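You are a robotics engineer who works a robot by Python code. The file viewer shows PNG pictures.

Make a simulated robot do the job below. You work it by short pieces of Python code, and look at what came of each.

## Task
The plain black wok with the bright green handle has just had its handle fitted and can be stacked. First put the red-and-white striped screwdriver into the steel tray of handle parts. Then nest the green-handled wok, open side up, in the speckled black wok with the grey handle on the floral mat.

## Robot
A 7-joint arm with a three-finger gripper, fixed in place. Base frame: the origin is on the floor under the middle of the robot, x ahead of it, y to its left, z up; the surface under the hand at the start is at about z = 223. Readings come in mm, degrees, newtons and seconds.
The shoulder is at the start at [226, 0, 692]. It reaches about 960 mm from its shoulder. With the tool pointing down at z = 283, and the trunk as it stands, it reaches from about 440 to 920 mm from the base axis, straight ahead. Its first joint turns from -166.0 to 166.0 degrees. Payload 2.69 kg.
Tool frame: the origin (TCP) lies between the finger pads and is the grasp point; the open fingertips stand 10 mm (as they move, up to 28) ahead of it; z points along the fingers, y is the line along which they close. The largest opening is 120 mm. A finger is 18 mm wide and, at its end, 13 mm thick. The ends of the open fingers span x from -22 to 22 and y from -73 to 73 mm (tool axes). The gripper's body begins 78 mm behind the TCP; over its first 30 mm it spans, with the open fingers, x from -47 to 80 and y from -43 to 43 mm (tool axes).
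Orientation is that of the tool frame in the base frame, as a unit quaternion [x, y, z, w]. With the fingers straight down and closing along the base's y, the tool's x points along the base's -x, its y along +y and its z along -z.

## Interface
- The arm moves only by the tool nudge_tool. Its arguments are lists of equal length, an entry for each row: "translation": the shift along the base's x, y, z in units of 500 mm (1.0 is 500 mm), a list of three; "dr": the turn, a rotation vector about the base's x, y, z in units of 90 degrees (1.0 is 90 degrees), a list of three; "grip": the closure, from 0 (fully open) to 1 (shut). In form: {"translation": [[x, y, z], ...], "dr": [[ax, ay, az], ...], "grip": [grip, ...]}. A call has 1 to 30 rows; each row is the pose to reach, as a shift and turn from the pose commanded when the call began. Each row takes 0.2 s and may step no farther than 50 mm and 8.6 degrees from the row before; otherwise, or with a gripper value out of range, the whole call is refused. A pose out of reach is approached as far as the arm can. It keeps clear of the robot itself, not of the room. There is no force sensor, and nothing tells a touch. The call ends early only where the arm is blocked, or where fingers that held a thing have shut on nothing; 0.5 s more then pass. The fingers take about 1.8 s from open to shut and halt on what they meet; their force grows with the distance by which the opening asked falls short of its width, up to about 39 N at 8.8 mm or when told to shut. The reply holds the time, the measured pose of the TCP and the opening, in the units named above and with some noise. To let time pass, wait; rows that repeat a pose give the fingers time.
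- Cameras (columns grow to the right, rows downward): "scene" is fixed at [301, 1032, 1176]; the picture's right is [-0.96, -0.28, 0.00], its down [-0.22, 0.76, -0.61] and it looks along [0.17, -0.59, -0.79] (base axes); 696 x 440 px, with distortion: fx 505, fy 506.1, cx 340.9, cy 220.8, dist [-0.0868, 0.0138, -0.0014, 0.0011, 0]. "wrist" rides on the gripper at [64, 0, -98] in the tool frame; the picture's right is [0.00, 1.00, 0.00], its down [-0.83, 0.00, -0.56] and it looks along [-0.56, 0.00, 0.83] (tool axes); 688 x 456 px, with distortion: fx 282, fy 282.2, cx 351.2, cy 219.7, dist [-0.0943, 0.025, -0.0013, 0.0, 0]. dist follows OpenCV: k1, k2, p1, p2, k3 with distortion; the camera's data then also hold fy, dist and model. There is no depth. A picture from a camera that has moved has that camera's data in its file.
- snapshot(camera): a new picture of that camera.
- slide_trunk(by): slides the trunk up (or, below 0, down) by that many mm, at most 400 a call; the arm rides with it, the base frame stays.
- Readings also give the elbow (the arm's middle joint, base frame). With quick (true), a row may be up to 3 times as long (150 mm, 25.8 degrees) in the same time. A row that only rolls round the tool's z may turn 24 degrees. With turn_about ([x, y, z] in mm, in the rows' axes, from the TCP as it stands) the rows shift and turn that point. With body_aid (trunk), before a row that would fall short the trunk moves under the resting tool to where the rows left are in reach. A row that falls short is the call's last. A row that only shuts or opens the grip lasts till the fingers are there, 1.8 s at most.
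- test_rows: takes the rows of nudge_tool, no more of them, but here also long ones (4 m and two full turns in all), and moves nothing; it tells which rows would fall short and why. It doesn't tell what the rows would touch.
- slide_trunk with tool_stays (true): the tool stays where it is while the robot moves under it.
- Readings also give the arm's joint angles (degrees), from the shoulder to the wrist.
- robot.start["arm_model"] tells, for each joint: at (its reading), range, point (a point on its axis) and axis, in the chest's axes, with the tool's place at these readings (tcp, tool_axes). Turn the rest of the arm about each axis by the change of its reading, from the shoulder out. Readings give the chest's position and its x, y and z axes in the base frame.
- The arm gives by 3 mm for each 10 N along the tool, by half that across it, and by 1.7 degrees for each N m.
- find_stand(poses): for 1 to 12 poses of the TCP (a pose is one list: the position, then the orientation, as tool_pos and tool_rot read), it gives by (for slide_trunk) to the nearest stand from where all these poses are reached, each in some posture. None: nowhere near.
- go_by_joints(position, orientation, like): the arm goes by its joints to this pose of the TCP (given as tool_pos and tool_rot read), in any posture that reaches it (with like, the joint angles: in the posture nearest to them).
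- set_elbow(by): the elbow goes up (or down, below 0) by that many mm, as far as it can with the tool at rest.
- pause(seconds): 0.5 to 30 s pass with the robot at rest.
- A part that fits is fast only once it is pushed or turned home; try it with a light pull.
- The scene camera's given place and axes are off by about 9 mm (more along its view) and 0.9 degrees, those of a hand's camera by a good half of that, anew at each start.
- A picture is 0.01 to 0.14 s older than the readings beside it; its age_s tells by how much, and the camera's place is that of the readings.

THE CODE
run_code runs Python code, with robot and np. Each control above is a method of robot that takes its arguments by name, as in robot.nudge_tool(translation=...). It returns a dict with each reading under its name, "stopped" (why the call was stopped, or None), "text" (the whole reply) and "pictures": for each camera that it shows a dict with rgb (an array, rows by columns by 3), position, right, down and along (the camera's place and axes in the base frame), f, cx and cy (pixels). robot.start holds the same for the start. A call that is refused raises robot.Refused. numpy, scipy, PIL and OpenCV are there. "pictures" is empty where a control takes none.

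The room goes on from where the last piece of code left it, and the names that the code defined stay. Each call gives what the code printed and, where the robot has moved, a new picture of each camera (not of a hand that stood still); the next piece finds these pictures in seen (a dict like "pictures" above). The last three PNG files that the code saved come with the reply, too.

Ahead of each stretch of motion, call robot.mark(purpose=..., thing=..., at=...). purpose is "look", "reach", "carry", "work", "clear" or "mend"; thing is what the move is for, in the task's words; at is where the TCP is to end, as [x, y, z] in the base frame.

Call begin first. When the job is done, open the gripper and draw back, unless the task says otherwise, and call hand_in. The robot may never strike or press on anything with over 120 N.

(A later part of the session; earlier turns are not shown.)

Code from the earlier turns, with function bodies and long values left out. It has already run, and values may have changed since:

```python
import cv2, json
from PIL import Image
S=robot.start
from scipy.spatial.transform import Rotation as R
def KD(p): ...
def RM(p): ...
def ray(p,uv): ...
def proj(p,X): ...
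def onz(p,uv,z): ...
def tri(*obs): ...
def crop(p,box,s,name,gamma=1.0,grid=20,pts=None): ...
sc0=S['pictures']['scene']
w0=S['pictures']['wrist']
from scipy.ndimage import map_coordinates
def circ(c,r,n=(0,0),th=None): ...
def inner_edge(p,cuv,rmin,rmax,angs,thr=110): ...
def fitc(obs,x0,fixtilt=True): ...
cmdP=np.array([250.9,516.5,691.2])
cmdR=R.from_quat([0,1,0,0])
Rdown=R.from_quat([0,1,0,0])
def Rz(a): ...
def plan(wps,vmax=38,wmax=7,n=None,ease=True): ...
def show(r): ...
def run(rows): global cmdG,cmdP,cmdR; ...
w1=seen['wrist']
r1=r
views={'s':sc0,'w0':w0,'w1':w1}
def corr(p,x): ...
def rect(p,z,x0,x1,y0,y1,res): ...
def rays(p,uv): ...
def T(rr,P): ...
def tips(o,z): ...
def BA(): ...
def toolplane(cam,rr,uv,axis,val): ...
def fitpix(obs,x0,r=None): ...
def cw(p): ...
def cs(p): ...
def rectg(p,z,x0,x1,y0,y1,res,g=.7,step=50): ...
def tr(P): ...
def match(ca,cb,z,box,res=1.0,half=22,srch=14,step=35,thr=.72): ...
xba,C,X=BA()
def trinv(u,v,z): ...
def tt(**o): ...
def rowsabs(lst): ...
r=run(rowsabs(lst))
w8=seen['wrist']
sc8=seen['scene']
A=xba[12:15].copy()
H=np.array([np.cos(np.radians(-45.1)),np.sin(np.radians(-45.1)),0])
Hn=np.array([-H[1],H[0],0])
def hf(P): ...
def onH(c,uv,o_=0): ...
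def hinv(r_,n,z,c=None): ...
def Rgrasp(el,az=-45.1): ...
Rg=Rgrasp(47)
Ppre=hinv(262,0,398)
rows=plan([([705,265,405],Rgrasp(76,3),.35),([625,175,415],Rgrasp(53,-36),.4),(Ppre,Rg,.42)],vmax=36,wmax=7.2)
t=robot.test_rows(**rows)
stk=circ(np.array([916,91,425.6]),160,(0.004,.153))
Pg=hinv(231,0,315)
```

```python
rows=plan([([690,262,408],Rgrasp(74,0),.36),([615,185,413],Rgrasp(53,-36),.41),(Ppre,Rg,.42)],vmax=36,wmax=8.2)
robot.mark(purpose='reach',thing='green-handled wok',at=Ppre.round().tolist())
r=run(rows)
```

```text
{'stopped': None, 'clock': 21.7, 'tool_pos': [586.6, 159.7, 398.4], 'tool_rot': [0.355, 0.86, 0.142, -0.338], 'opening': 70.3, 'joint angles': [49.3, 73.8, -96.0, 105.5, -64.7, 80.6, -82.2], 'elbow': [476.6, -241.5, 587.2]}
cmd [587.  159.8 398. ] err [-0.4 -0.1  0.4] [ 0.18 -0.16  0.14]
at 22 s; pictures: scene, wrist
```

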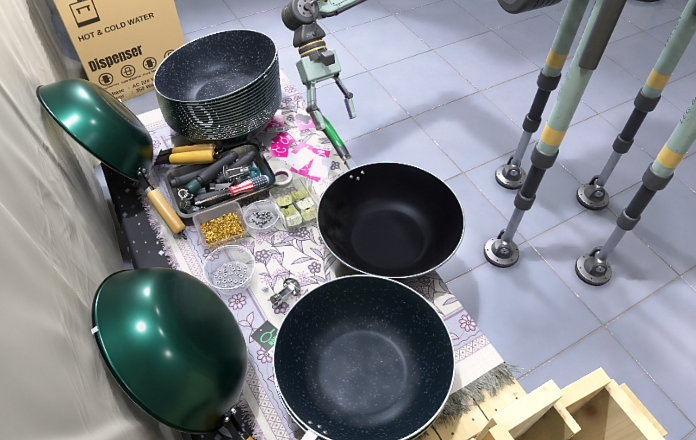

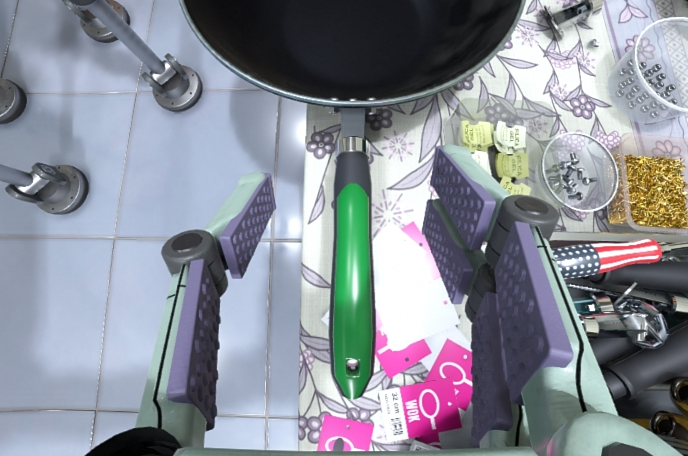

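```python
w9=seen['wrist'];sc9=seen['scene'];r9=r;views['w9']=w9;C['w9']=cw(w9)
crop(w9,(290,80,420,410),4,'a.png',.7)
m9=match(C['w9'],C['s'],220,(480,800,50,620),step=25,thr=.85)
for m in m9: print(m[0],m[3:])
def th(**o):
    P,e=tri(*[(C[v],uv) for v,uv in o.items()]);return hf(P),e
print('hole',th(s=(319.5,115.2),w9=(353,365)))
print('end',th(s=(315.8,112.6),w9=(353.5,399)))
print('green tip',th(s=(340,146.7),w9=(352,183),w1=(24,173)))
print('ferrule',th(s=(345.5,156.5),w9=(353,144),w1=(75,165)))
```

```text
[616.0, 534.0, 220] (-0.1, -2.1, 0.95)
[641.0, 534.0, 220] (-0.2, -2.0, 0.94)
[616.0, 509.0, 220] (0.0, -2.1, 0.97)
[641.0, 509.0, 220] (-0.0, -1.9, 0.96)
[591.0, 484.0, 220] (0.1, -2.5, 0.95)
[616.0, 484.0, 220] (-0.1, -2.0, 0.96)
[641.0, 484.0, 220] (-0.2, -1.6, 0.95)
[666.0, 484.0, 220] (-0.5, -1.3, 0.89)
[591.0, 459.0, 220] (0.3, -2.2, 0.97)
[616.0, 459.0, 220] (-0.2, -1.9, 0.95)
[641.0, 459.0, 220] (-0.4, -1.5, 0.93)
[666.0, 459.0, 220] (-0.5, -1.4, 0.93)
[591.0, 434.0, 220] (0.1, -2.0, 0.95)
[616.0, 434.0, 220] (-0.3, -1.7, 0.91)
[641.0, 434.0, 220] (-0.3, -1.5, 0.87)
[666.0, 434.0, 220] (-0.7, -1.2, 0.86)
[591.0, 409.0, 220] (-0.2, -1.5, 0.87)
[691.0, 159.0, 220] (-0.7, -3.2, 0.95)
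[716.0, 159.0, 220] (-0.7, -2.7, 0.91)
[716.0, 134.0, 220] (-0.7, -2.2, 0.87)
[741.0, 134.0, 220] (-0.9, -3.3, 0.89)
[741.0, 109.0, 220] (-1.2, -2.8, 0.9)
hole (array([334.5,   2. , 334.8]), [0.5, 0.5])
end (array([356.4,   2.2, 327.2]), [0.9, 0.9])
green tip (array([223.8,   2.3, 321.6]), [0.8, 0.8, 0.6])
ferrule (array([194.7,   0.6, 312.8]), [2.7, 3.1, 4.3])
at 22 s; pictures: a.png
```

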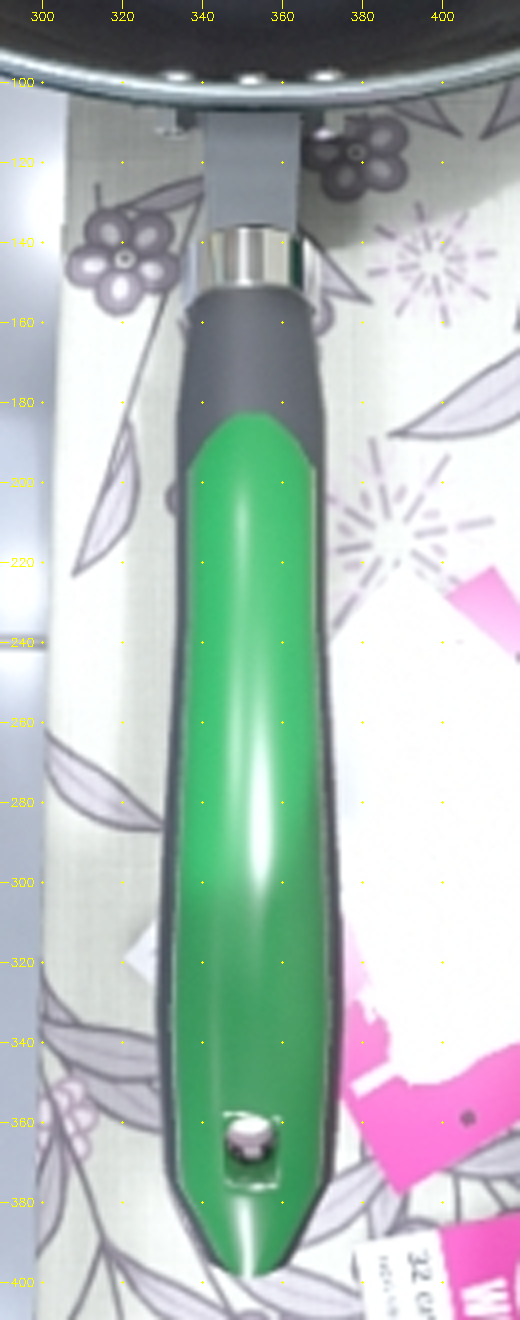

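```python
Rg=Rgrasp(44.5,-45)
Pg=hinv(230,1,311.5)-Rg.apply([0,0,5])
print(Pg,hf(Pg+Rg.apply([-46.6,0,-86.5])),[int(np.linalg.norm(stk-p,axis=1).min()) for p in Pg+Rg.apply([[0,0,z] for z in (-100,-160,-200,-235)])])
rows=plan([(Pg,Rg,.56)],vmax=20,wmax=4)
robot.mark(purpose='reach',thing='green-handled wok',at=Pg.round().tolist())
r=run(rows)
```

```text
[567.62710598 180.6870866  315.00454632] [327.9   1.2 342.4] [156, 112, 89, 79]
{'stopped': None, 'clock': 23.6, 'tool_pos': [568.0, 179.4, 315.2], 'tool_rot': [0.352, 0.853, 0.147, -0.356], 'opening': 52.4, 'joint angles': [48.2, 66.7, -103.3, 101.3, -69.9, 76.0, -86.7], 'elbow': [468.6, -224.8, 541.7]}
cmd [567.6 180.7 315. ] err [ 0.4 -1.3  0.2] [-0.13 -0.14  0.15]
at 24 s; pictures: scene, wrist
```

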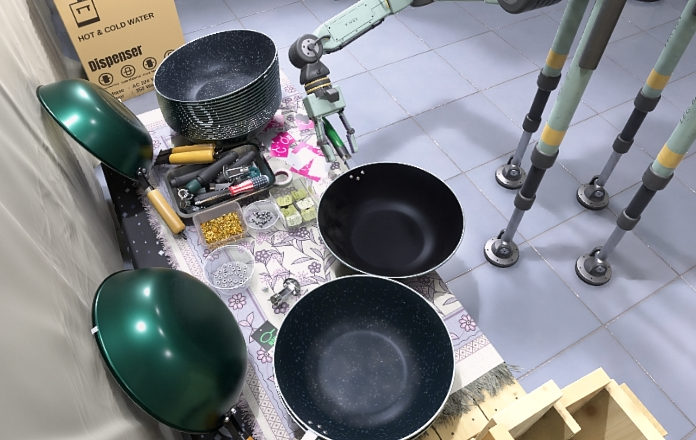

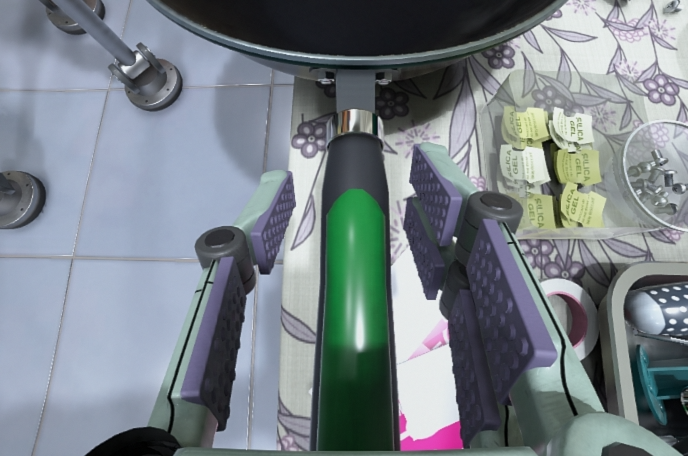

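```python
w10=seen['wrist'];sc10=seen['scene'];r10=r;C['w10']=cw(w10)
print('green tip',th(s=(340,146.7),w9=(352,183),w1=(24,173),w10=(354.5,188)),th(w9=(352,183),w10=(354.5,188)))
print('ferrule L',th(w9=(335.5,156),w10=(327,143)),'R',th(w9=(368,156),w10=(385,143)))
print([hf(onz(C['w10'],uv,311)) for uv in ((322.5,200),(389,200),(319,300),(394,300))], hf(r10['tool_pos']))
crop(w10,(260,40,470,320),4,'a.png',.7)
crop(sc10,(260,20,390,190),6,'b.png',.7)
```

```text
green tip (array([223.3,   1.9, 322.1]), [1.4, 0.7, 0.6, 1.4]) (array([241.6,   0.3, 380.5]), [0.4, 0.4])
ferrule L (array([206.9,  -9.4, 327. ]), [0.1, 0.1]) R (array([206.8,  11.8, 327.2]), [0.1, 0.1])
[array([223.9, -12. , 311. ]), array([223.6,  15. , 311. ]), array([263.2, -12.3, 311. ]), array([263. ,  16.3, 311. ])] [234.7   0.4 315.2]
at 24 s; pictures: a.png, b.png
```

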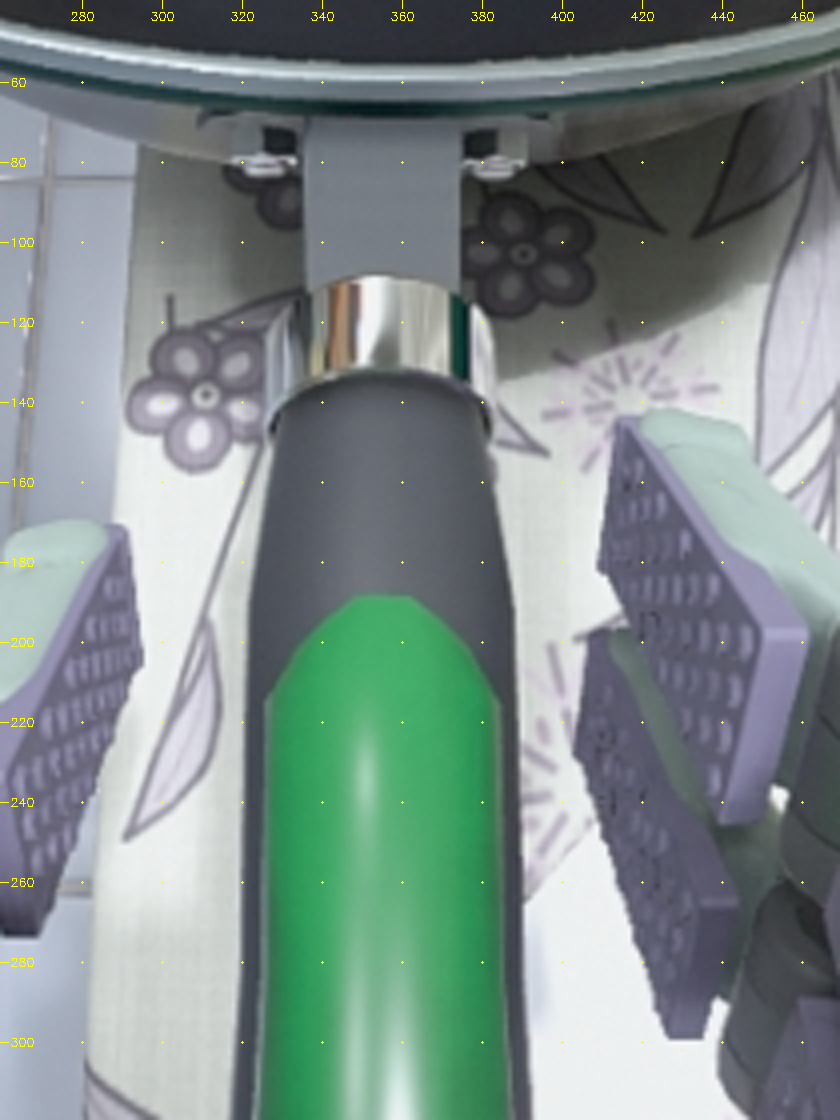

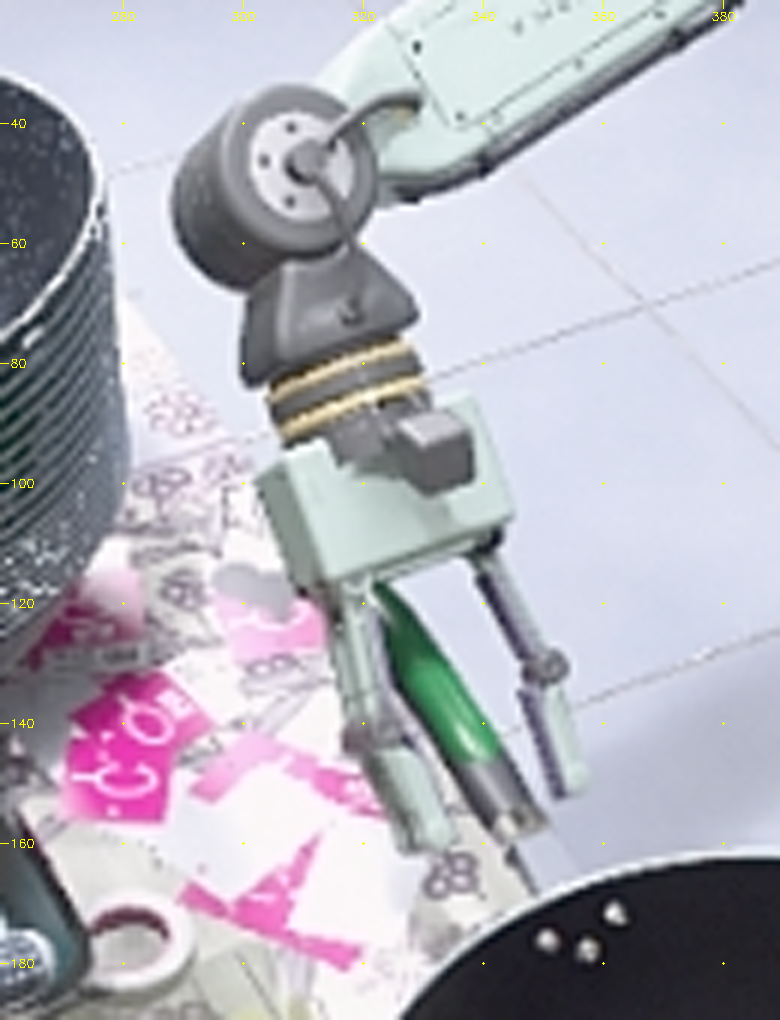

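```python
Rg=Rgrasp(43.2,-45)
Pg=hinv(229.5,2,311)-Rg.apply([0,0,5])
robot.mark(purpose='reach',thing='green-handled wok',at=Pg.round().tolist())
r=run(rowsabs([(Pg,Rg,.66),(Pg,Rg,1.0)]))
```

```text
{'stopped': None, 'clock': 24.7, 'tool_pos': [568.4, 181.0, 315.0], 'tool_rot': [0.349, 0.848, 0.153, -0.368], 'opening': 26.0, 'joint angles': [48.2, 65.9, -103.1, 100.2, -68.8, 76.5, -87.9], 'elbow': [466.3, -218.7, 539.2]}
cmd [568.  181.7 314.4] err [ 0.4 -0.7  0.6] [0.23 0.02 0.19]
at 25 s; pictures: scene, wrist
```

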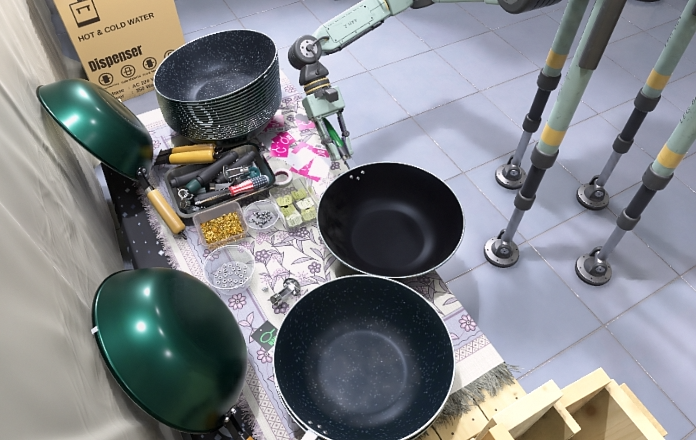

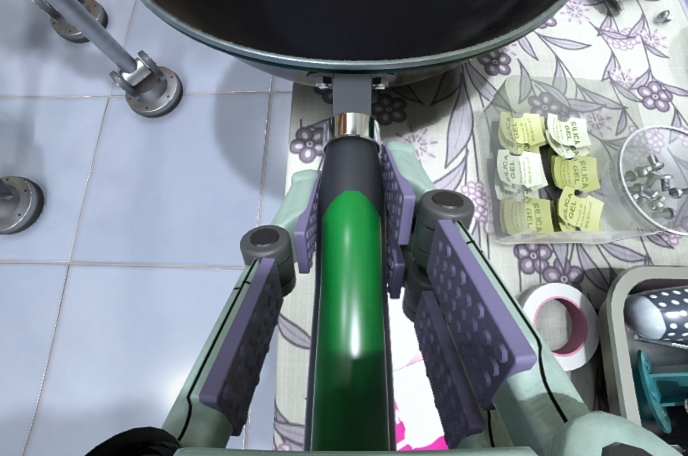

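```python
w11=seen['wrist'];sc11=seen['scene'];r11=r
P1=Pg+[-6,-7,55]
robot.mark(purpose='carry',thing='green-handled wok',at=P1.round().tolist())
r=run(plan([(Pg+[-1,-1,14],Rgrasp(41.2,-45),1),(P1,Rgrasp(40.2,-45),1)],vmax=13,wmax=2))
```

```text
{'stopped': None, 'clock': 26.6, 'tool_pos': [562.9, 172.9, 368.4], 'tool_rot': [0.349, 0.839, 0.159, -0.386], 'opening': 26.0, 'joint angles': [50.4, 68.7, -99.5, 104.8, -64.0, 79.0, -84.5], 'elbow': [464.3, -235.9, 556.3]}
cmd [562.  174.7 369.4] err [ 0.9 -1.8 -1. ] [-0.43 -0.21 -0.1 ]
at 27 s; pictures: scene, wrist
```

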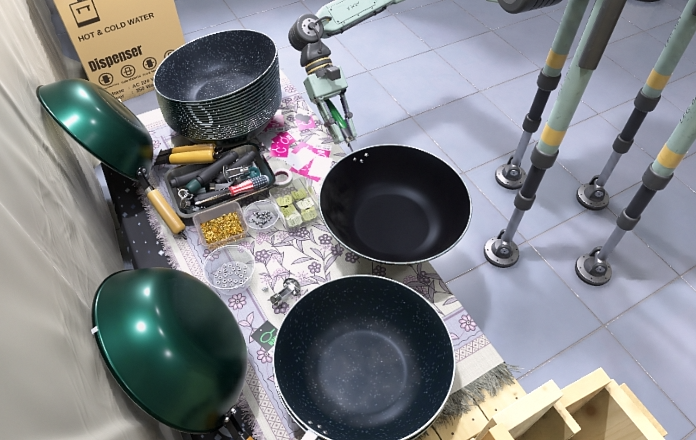

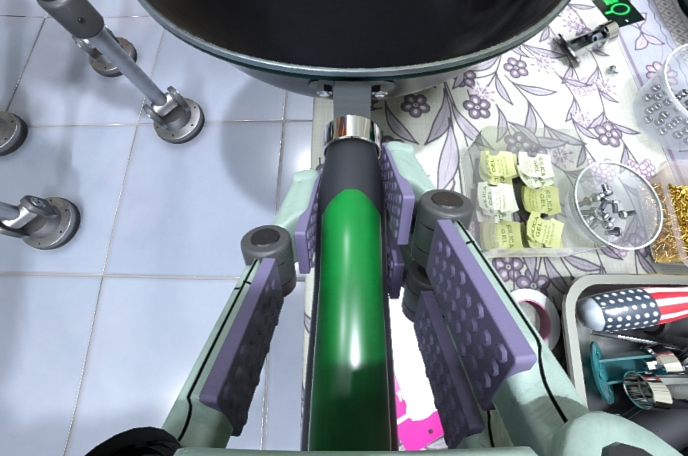

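```python
w12=seen['wrist'];sc12=seen['scene'];r12=r
def rim_edges(cam,c,rad,n,win=9,thr=105,th=None):
    g=cam['rgb'].astype(float).mean(2)
    if th is None: th=np.linspace(0,2*np.pi,120,endpoint=False)
    P=circ(c,rad,n,th);Xc=(P-cam['position'])@RM(cam).T
    a=proj(cam,P);b=proj(cam,circ(c,rad,n,th+.01));o=proj(cam,circ(c,rad+2,n,th));out=[]
    for p,q,oo,xc in zip(a,b,o,Xc):
        if xc[2]<10 or np.hypot(xc[0],xc[1])>1.6*xc[2]: continue
        t=(q-p)/np.linalg.norm(q-p);nn=np.array([t[1],-t[0]]);nn*=np.sign(nn@(oo-p))
        s=np.arange(-win,win,.1);uv=p+s[:,None]*nn
        if uv.min()<0 or uv[:,0].max()>g.shape[1]-1 or uv[:,1].max()>g.shape[0]-1: continue
        val=map_coordinates(g,[uv[:,1],uv[:,0]],order=1);i=np.argmax(val>thr)
        if val[i]>thr and i>5: out.append(uv[i])
    return np.array(out)
def fitrim(cams,x0,wins=(14,6,5)):
    x=np.array(x0,float)
    for w in wins:
        obs=[(c,rim_edges(c,x[:3],x[3],x[4:],w)) for c in cams]
        x,e=fitpix([o for o in obs if len(o[1])],x,157)
    return x,e,[len(o[1]) for o in obs]
def tiltHN(x,Hd=H):
    n=R.from_rotvec([x[4],x[5],0]).apply([0,0,1]);return np.degrees([n@Hd,n@np.array([-Hd[1],Hd[0],0])]).round(2)
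x11,e,n=fitrim([cs(sc11),cw(w11)],[402,345,309,157,0,0]);print(x11,e,n,tiltHN(x11))
x12,e,n=fitrim([cs(sc12),cw(w12)],[397,337,358,157,0,0]);print(x12,e,n,tiltHN(x12))
xB,e,n=fitrim([cs(sc12),C['w0']],xba[18:24],(5,5));print('B',xB,e,n,xba[18:24])
crop(sc12,(260,120,490,440),3,'a.png',.7,pts=np.r_[proj(cs(sc12),circ(x12[:3],x12[3],x12[4:])),proj(cs(sc12),circ(xB[:3],xB[3],xB[4:]))])
# neighbours of B
print('B rivet',onz(C['s'],(318.5,426),305).round())
for z in (500,600,700,800): print('wood top',z,[onz(C['s'],uv,z).round()[:2] for uv in ((551,380),(600,369),(494,420),(470,438))])
print('wood foot',[onz(C['w0'],uv,218).round()[:2] for uv in ((486,30),(540,120),(573,183))])
```

```text
[401.941 347.152 311.105 156.623   0.003  -0.   ] 0.27 [118, 28] [ 0.12 -0.12]
[396.538 342.012 360.824 156.259  -0.014  -0.025] 0.33 [118, 33] [-1.58 -0.45]
B [373.269 673.514 324.698 156.996  -0.006  -0.007] 0.24 [101, 110] [373.46889635 673.45106249 324.73708434 157.42317414  -0.0060019
  -0.00513567]
B rivet [412. 812. 305.]
wood top 500 [array([103., 715.]), array([ 36., 681.]), array([172., 790.]), array([199., 821.])]
wood top 600 [array([133., 762.]), array([ 77., 733.]), array([192., 825.]), array([214., 852.])]
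wood top 700 [array([163., 809.]), array([117., 785.]), array([212., 861.]), array([230., 883.])]
wood top 800 [array([194., 855.]), array([158., 837.]), array([232., 896.]), array([246., 913.])]
wood foot [array([171., 749.]), array([320., 899.]), array([ 459., 1034.])]
at 27 s; pictures: a.png
```

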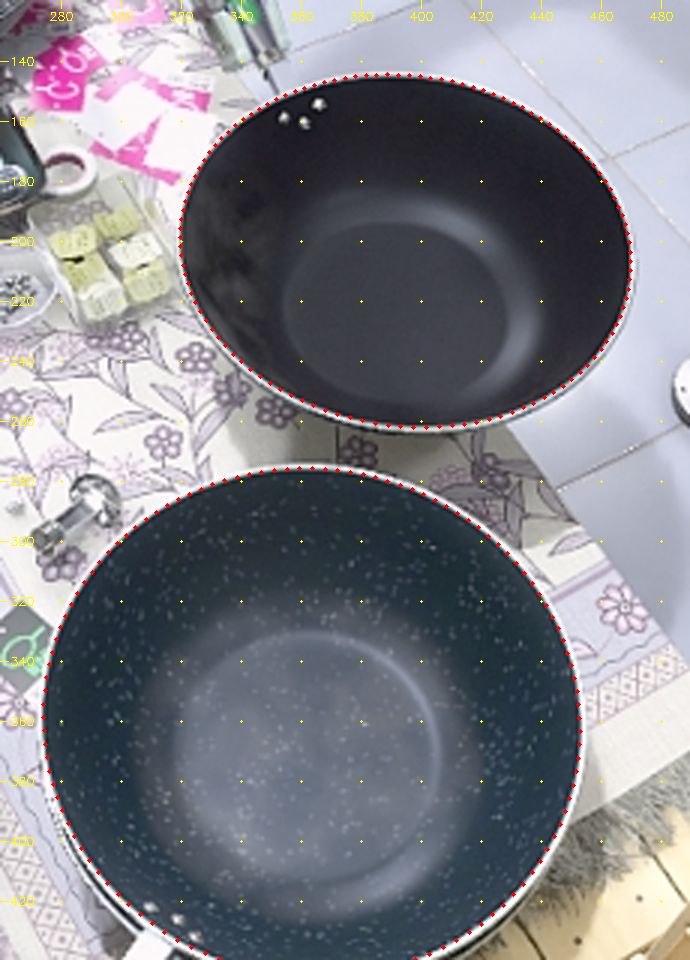

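```python
cT=cmdR.inv().apply(x12[:3]-cmdP)   # rim centre in commanded tool frame
Rc=Rgrasp(38.6,-45)
def tcpfor(c,Q): return np.array(c,float)-Q.apply(cT)
wps=[(tcpfor(c,Rc),Rc,1) for c in ([395,356,416],[390,440,450],[378,610,450],[373.7,668,416],[373.3,673.5,376])]
rows=plan(wps,vmax=26,wmax=3)
t=robot.test_rows(**rows)['text'];print(len(rows['grip']),t)
if t.startswith('every'):
    robot.mark(purpose='carry',thing='green-handled wok',at=wps[-1][0].round().tolist())
    r=run(rows)
```

```text
22 every row is in reach
{'stopped': None, 'clock': 32.2, 'tool_pos': [537.7, 506.2, 376.8], 'tool_rot': [0.346, 0.832, 0.168, -0.399], 'opening': 26.0, 'joint angles': [0.7, 68.4, -89.2, 78.2, -63.8, 62.2, -70.8], 'elbow': [557.0, 34.1, 560.0]}
cmd [538.9 506.1 378. ] err [-1.2  0.1 -1.2] [ 0.09 -0.19 -0.26]
at 32 s; pictures: scene, wrist
```

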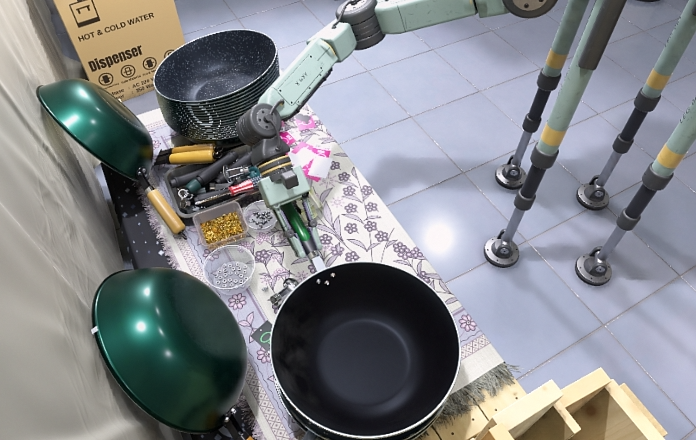

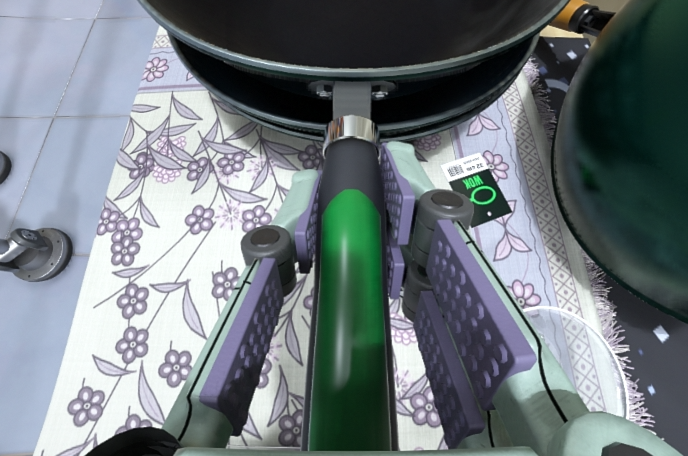

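```python
w13=seen['wrist'];sc13=seen['scene'];r13=r
x13,e,n=fitrim([cs(sc13),cw(w13)],[373,673.5,375,157,0,0],(7,5,4));print(x13,e,n,tiltHN(x13))
crop(w13,(120,0,580,180),3,'a.png',.6,pts=np.r_[proj(cw(w13),circ(x13[:3],x13[3],x13[4:])),proj(cw(w13),circ(xB[:3],xB[3],xB[4:]))])
crop(sc13,(250,230,480,440),5,'b.png',.7,pts=np.r_[proj(cs(sc13),circ(x13[:3],x13[3],x13[4:])),proj(cs(sc13),circ(xB[:3],xB[3],xB[4:]))])
```

```text
[373.086 673.116 377.78  156.398   0.013  -0.001] 0.26 [116, 33] [ 0.49 -0.57]
at 32 s; pictures: a.png, b.png
```

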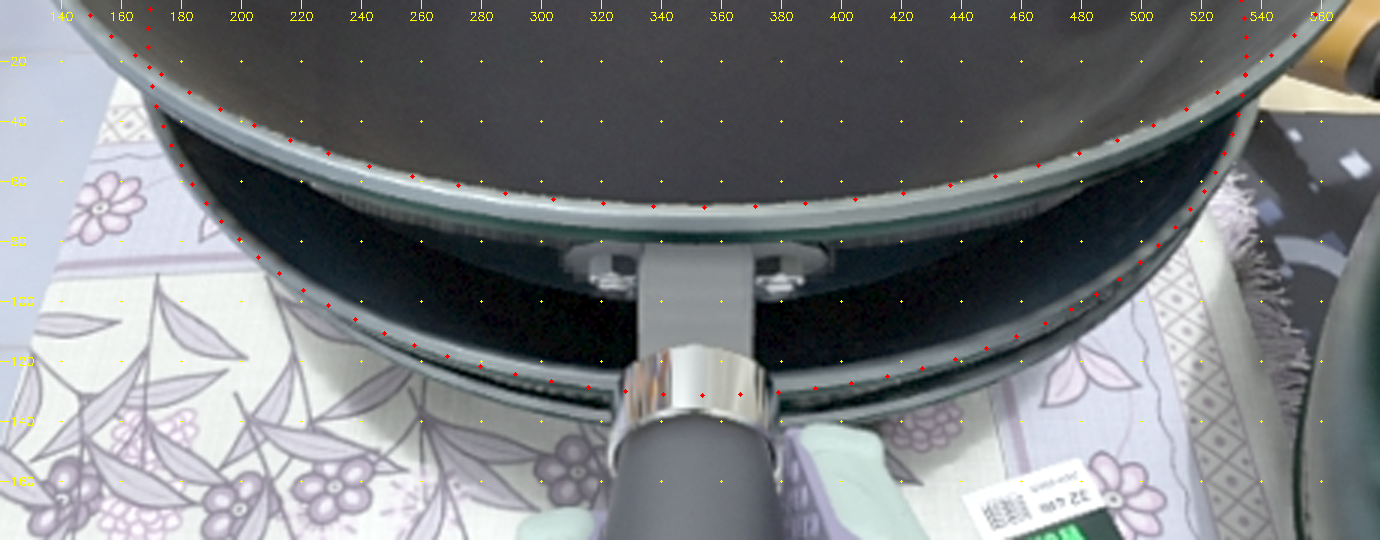

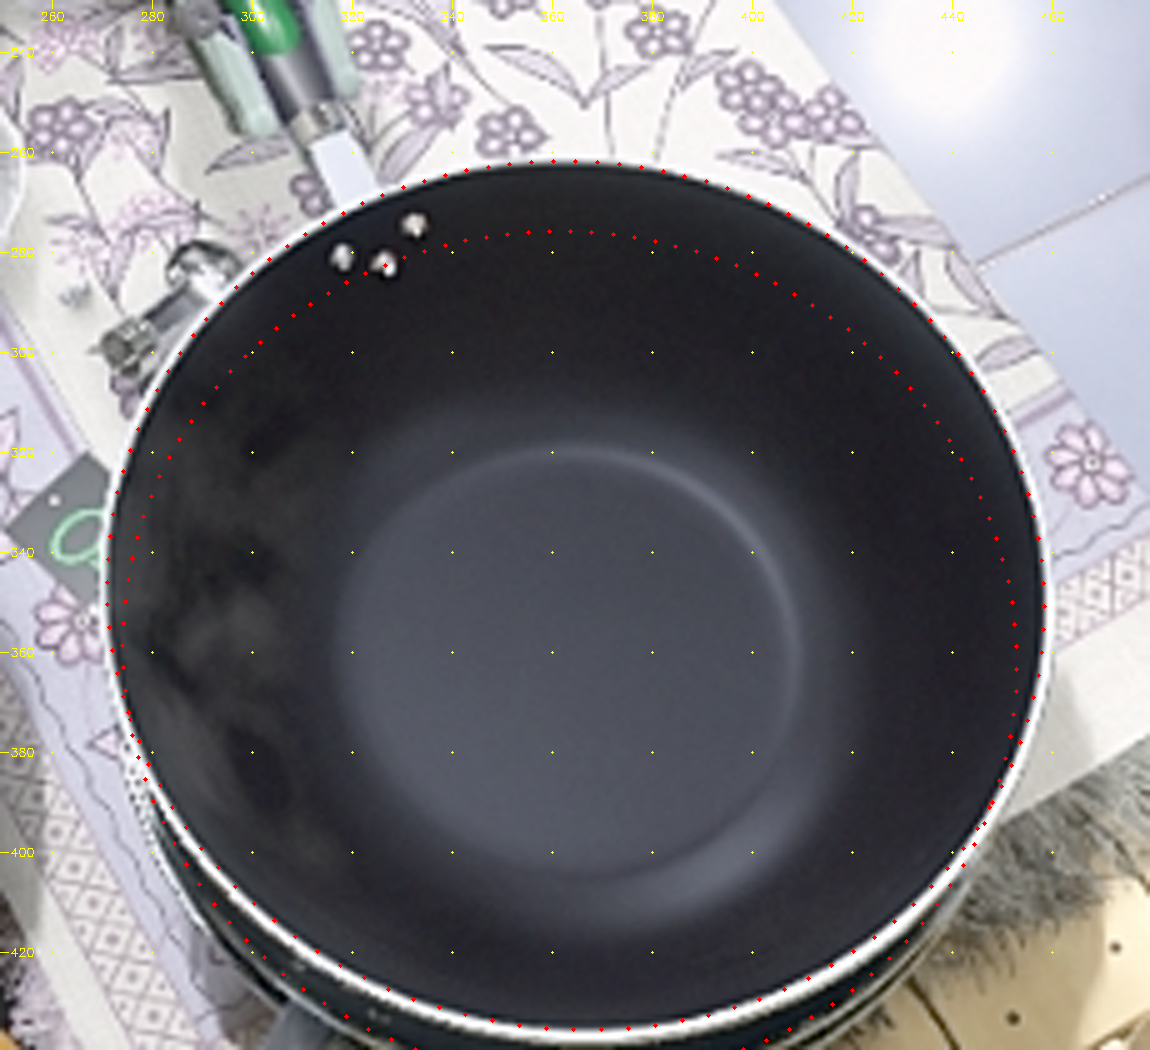

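```python
P2=cmdP-1.3*H+[0,0,-32]
robot.mark(purpose='carry',thing='green-handled wok',at=P2.round().tolist())
r=run(plan([(P2,Rgrasp(39.4,-45),1)],vmax=9,wmax=3))
w14=robot.snapshot(camera='wrist')['pictures']['wrist'];sc14=robot.snapshot(camera='scene')['pictures']['scene']
x14,e,n=fitrim([cs(sc14),cw(w14)],[373,673.5,343,157,0,0],(6,4,3));print(x14,e,n,tiltHN(x14))
ims=[]
for p in (w11,w13,w14):
    crop(p,(240,30,470,150),4,'a.png',.6);ims.append(np.array(Image.open('a.png')))
Image.fromarray(np.vstack(ims)).save('a.png')
```

```text
{'stopped': None, 'clock': 33.7, 'tool_pos': [535.0, 507.8, 346.1], 'tool_rot': [0.348, 0.832, 0.167, -0.398], 'opening': 26.0, 'joint angles': [-0.3, 66.0, -90.2, 75.5, -64.6, 61.2, -73.3], 'elbow': [554.5, 37.4, 548.0]}
cmd [538. 507. 346.] err [-3.   0.8  0.1] [ 0.43  0.35 -0.42]
[371.064 674.754 347.291 156.616   0.013   0.002] 0.28 [108, 30] [ 0.61 -0.44]
at 34 s; pictures: scene, wrist, a.png
```

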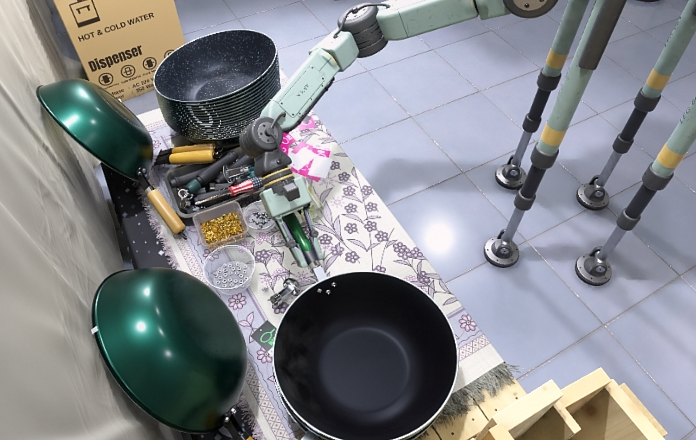

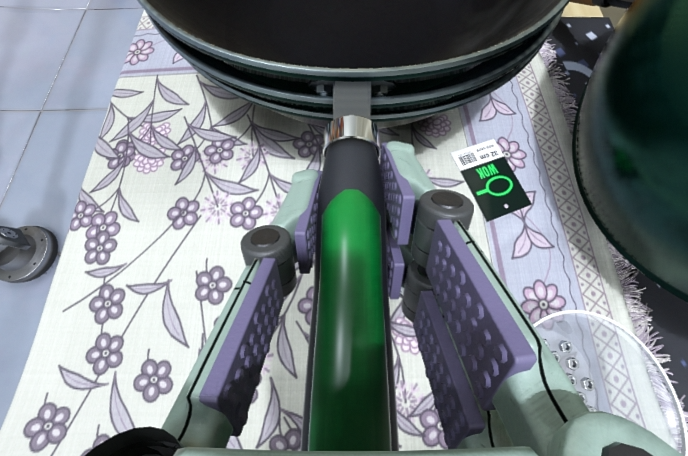

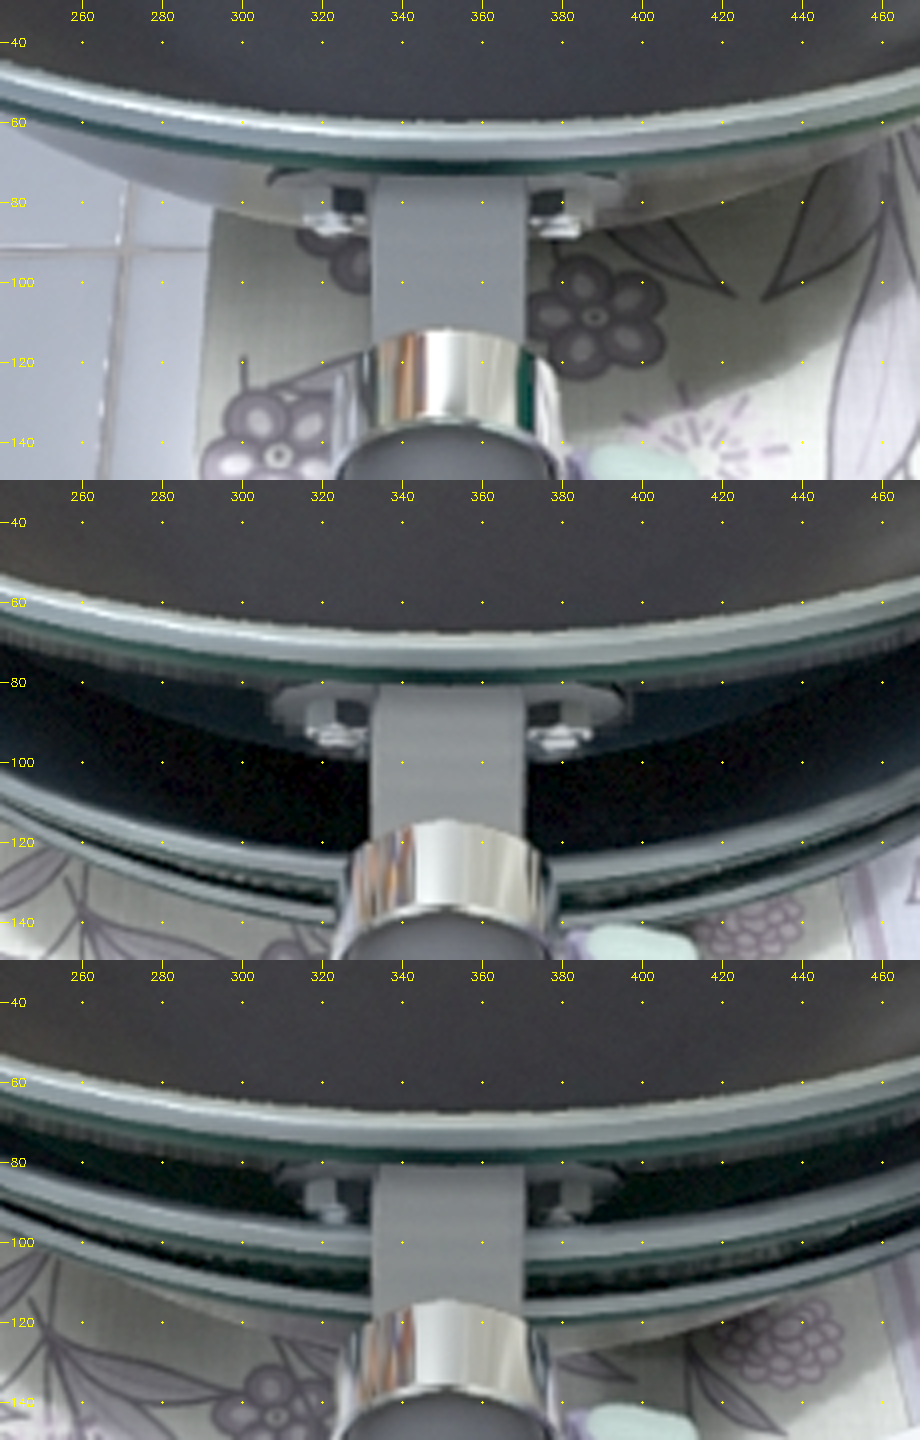

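```python
P0=cmdP.copy()
Pend=P0+H*45+[0,0,170]
lst=[(P0+[0,0,-1.5],Rgrasp(40.2,-45),.82),(P0+[0,0,-2.5],Rgrasp(41,-45),.78),(P0+[0,0,-2.5],Rgrasp(42,-45),.72),(P0+[0,0,-1],Rgrasp(43,-45),.62),(P0+[0,0,5],Rgrasp(44,-45),.52)]
for f,g,el in ((.12,.42,45),(.27,.32,47),(.45,.22,49),(.63,.12,51),(.8,.04,53),(.93,0,54.5),(1,0,55)): lst.append((P0+(Pend-P0)*f,Rgrasp(el,-45),g))
rows=rowsabs(lst)
t=robot.test_rows(**rows)['text'];print(t)
if t.startswith('every'):
    robot.mark(purpose='clear',thing='green-handled wok',at=Pend.round().tolist())
    r=run(rows)
```

```text
every row is in reach
{'stopped': None, 'clock': 37.1, 'tool_pos': [570.0, 475.7, 515.9], 'tool_rot': [0.366, 0.88, 0.117, -0.279], 'opening': 119.4, 'joint angles': [1.4, 88.2, -85.7, 84.6, -64.1, 72.6, -55.2], 'elbow': [587.2, 24.1, 680.8]}
cmd [569.8 475.1 516. ] err [ 0.2  0.6 -0.1] [ 0.23  0.09 -0.2 ]
at 37 s; pictures: scene, wrist
```

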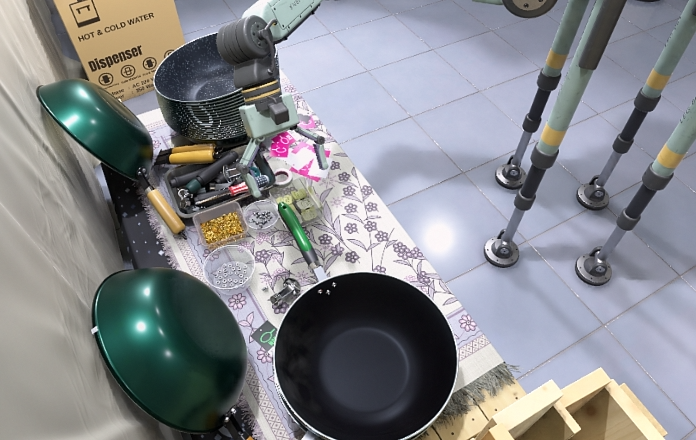

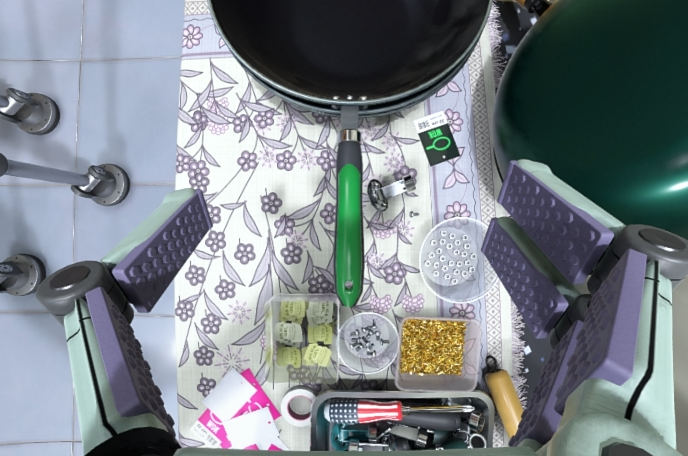

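```python
w15=seen['wrist'];sc15=seen['scene']
x15,e,n=fitrim([cs(sc15),cw(w15)],[372,674,343,157,0,0],(5,4,3));print(x15,e,n,tiltHN(x15),'offset from speckled',(x15[:3]-xB[:3]).round(1))
crop(w15,(190,0,510,160),4,'a.png',.6)
crop(w15,(290,370,520,456),6,'b.png',.7)
a=sc0['rgb'].mean(2);b=sc15['rgb'].mean(2)
Image.fromarray(cv2.resize(np.dstack([a,b,b]).astype(np.uint8),None,fx=2,fy=2,interpolation=cv2.INTER_CUBIC)).save('c.png')
```

```text
[369.836 675.989 343.462 156.502  -0.011  -0.009] 0.14 [104, 47] [-0.81  0.08] offset from speckled [-3.4  2.5 18.8]
at 37 s; pictures: a.png, b.png, c.png
```

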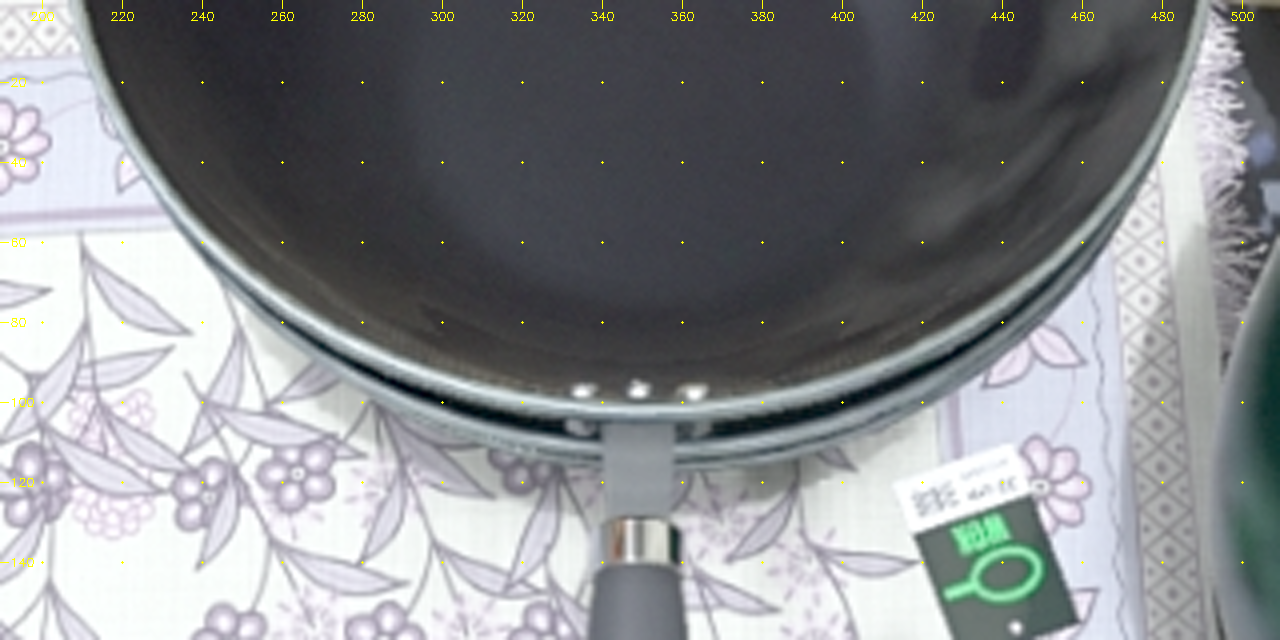

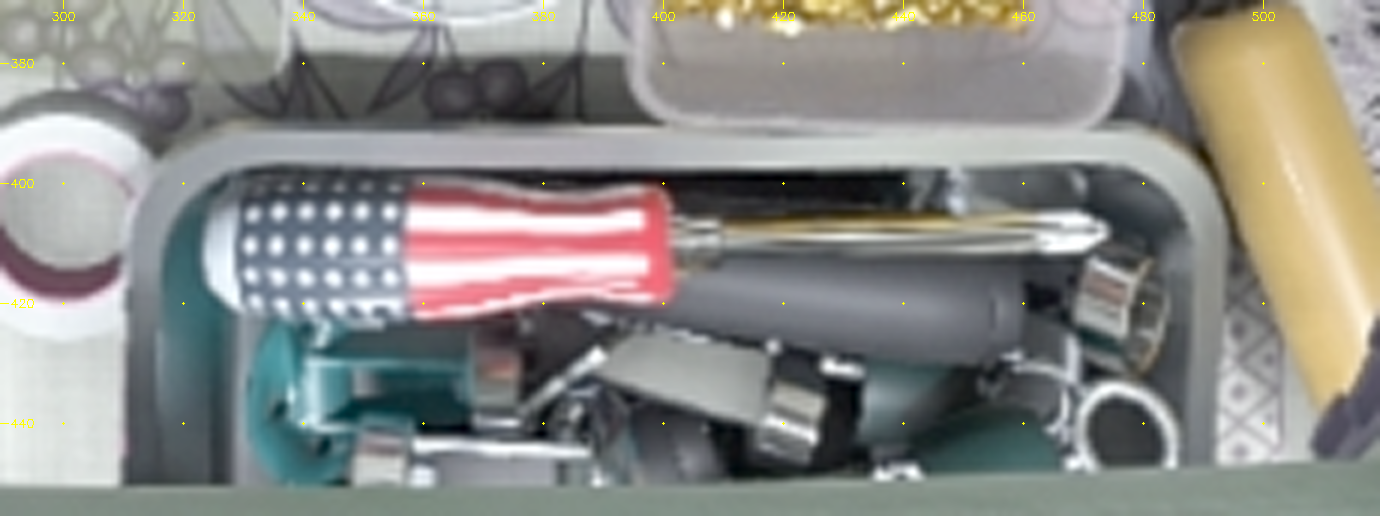

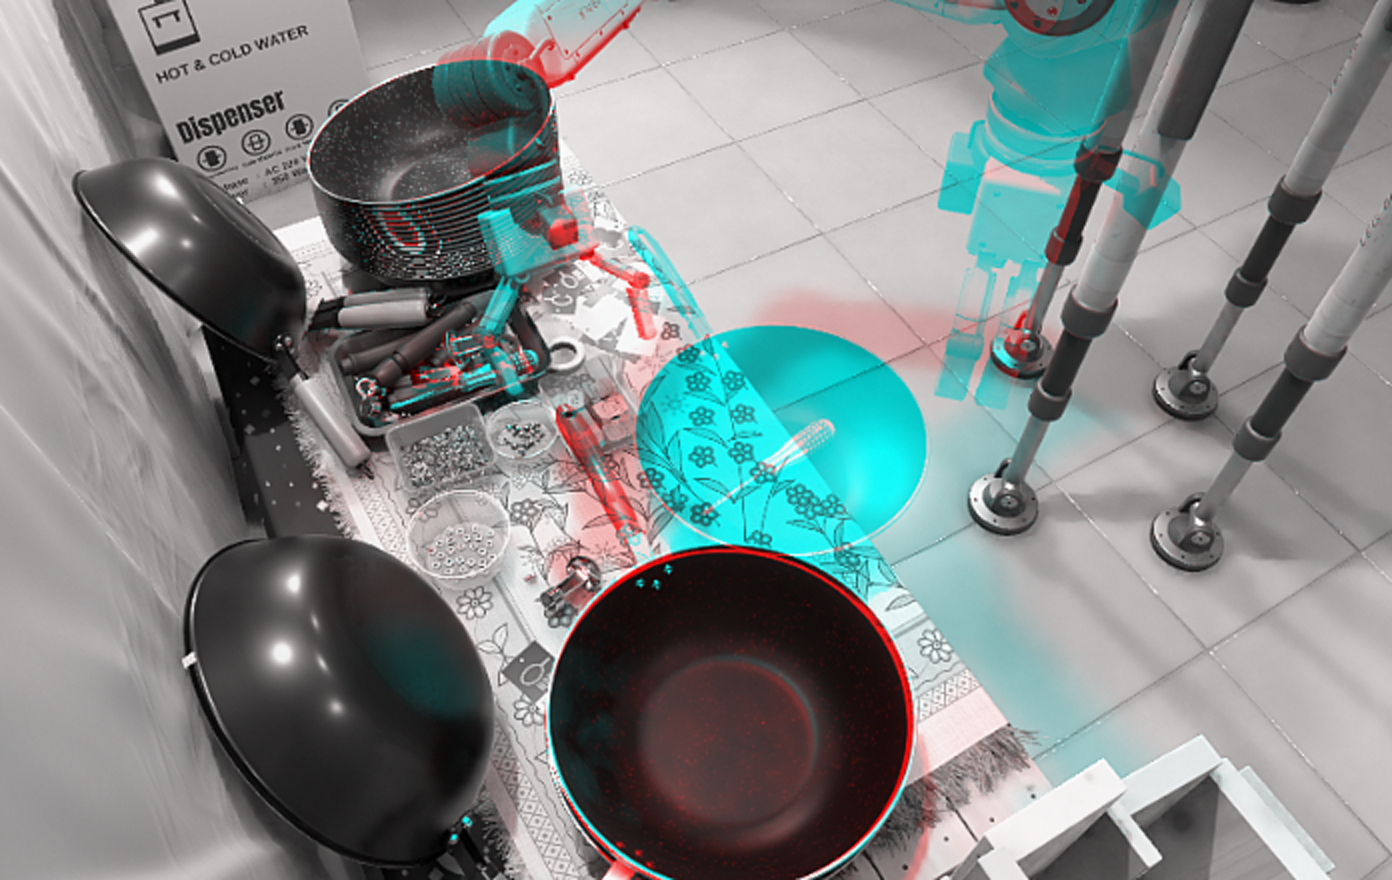

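Request:
hand_in()

```text
Handed in.
```

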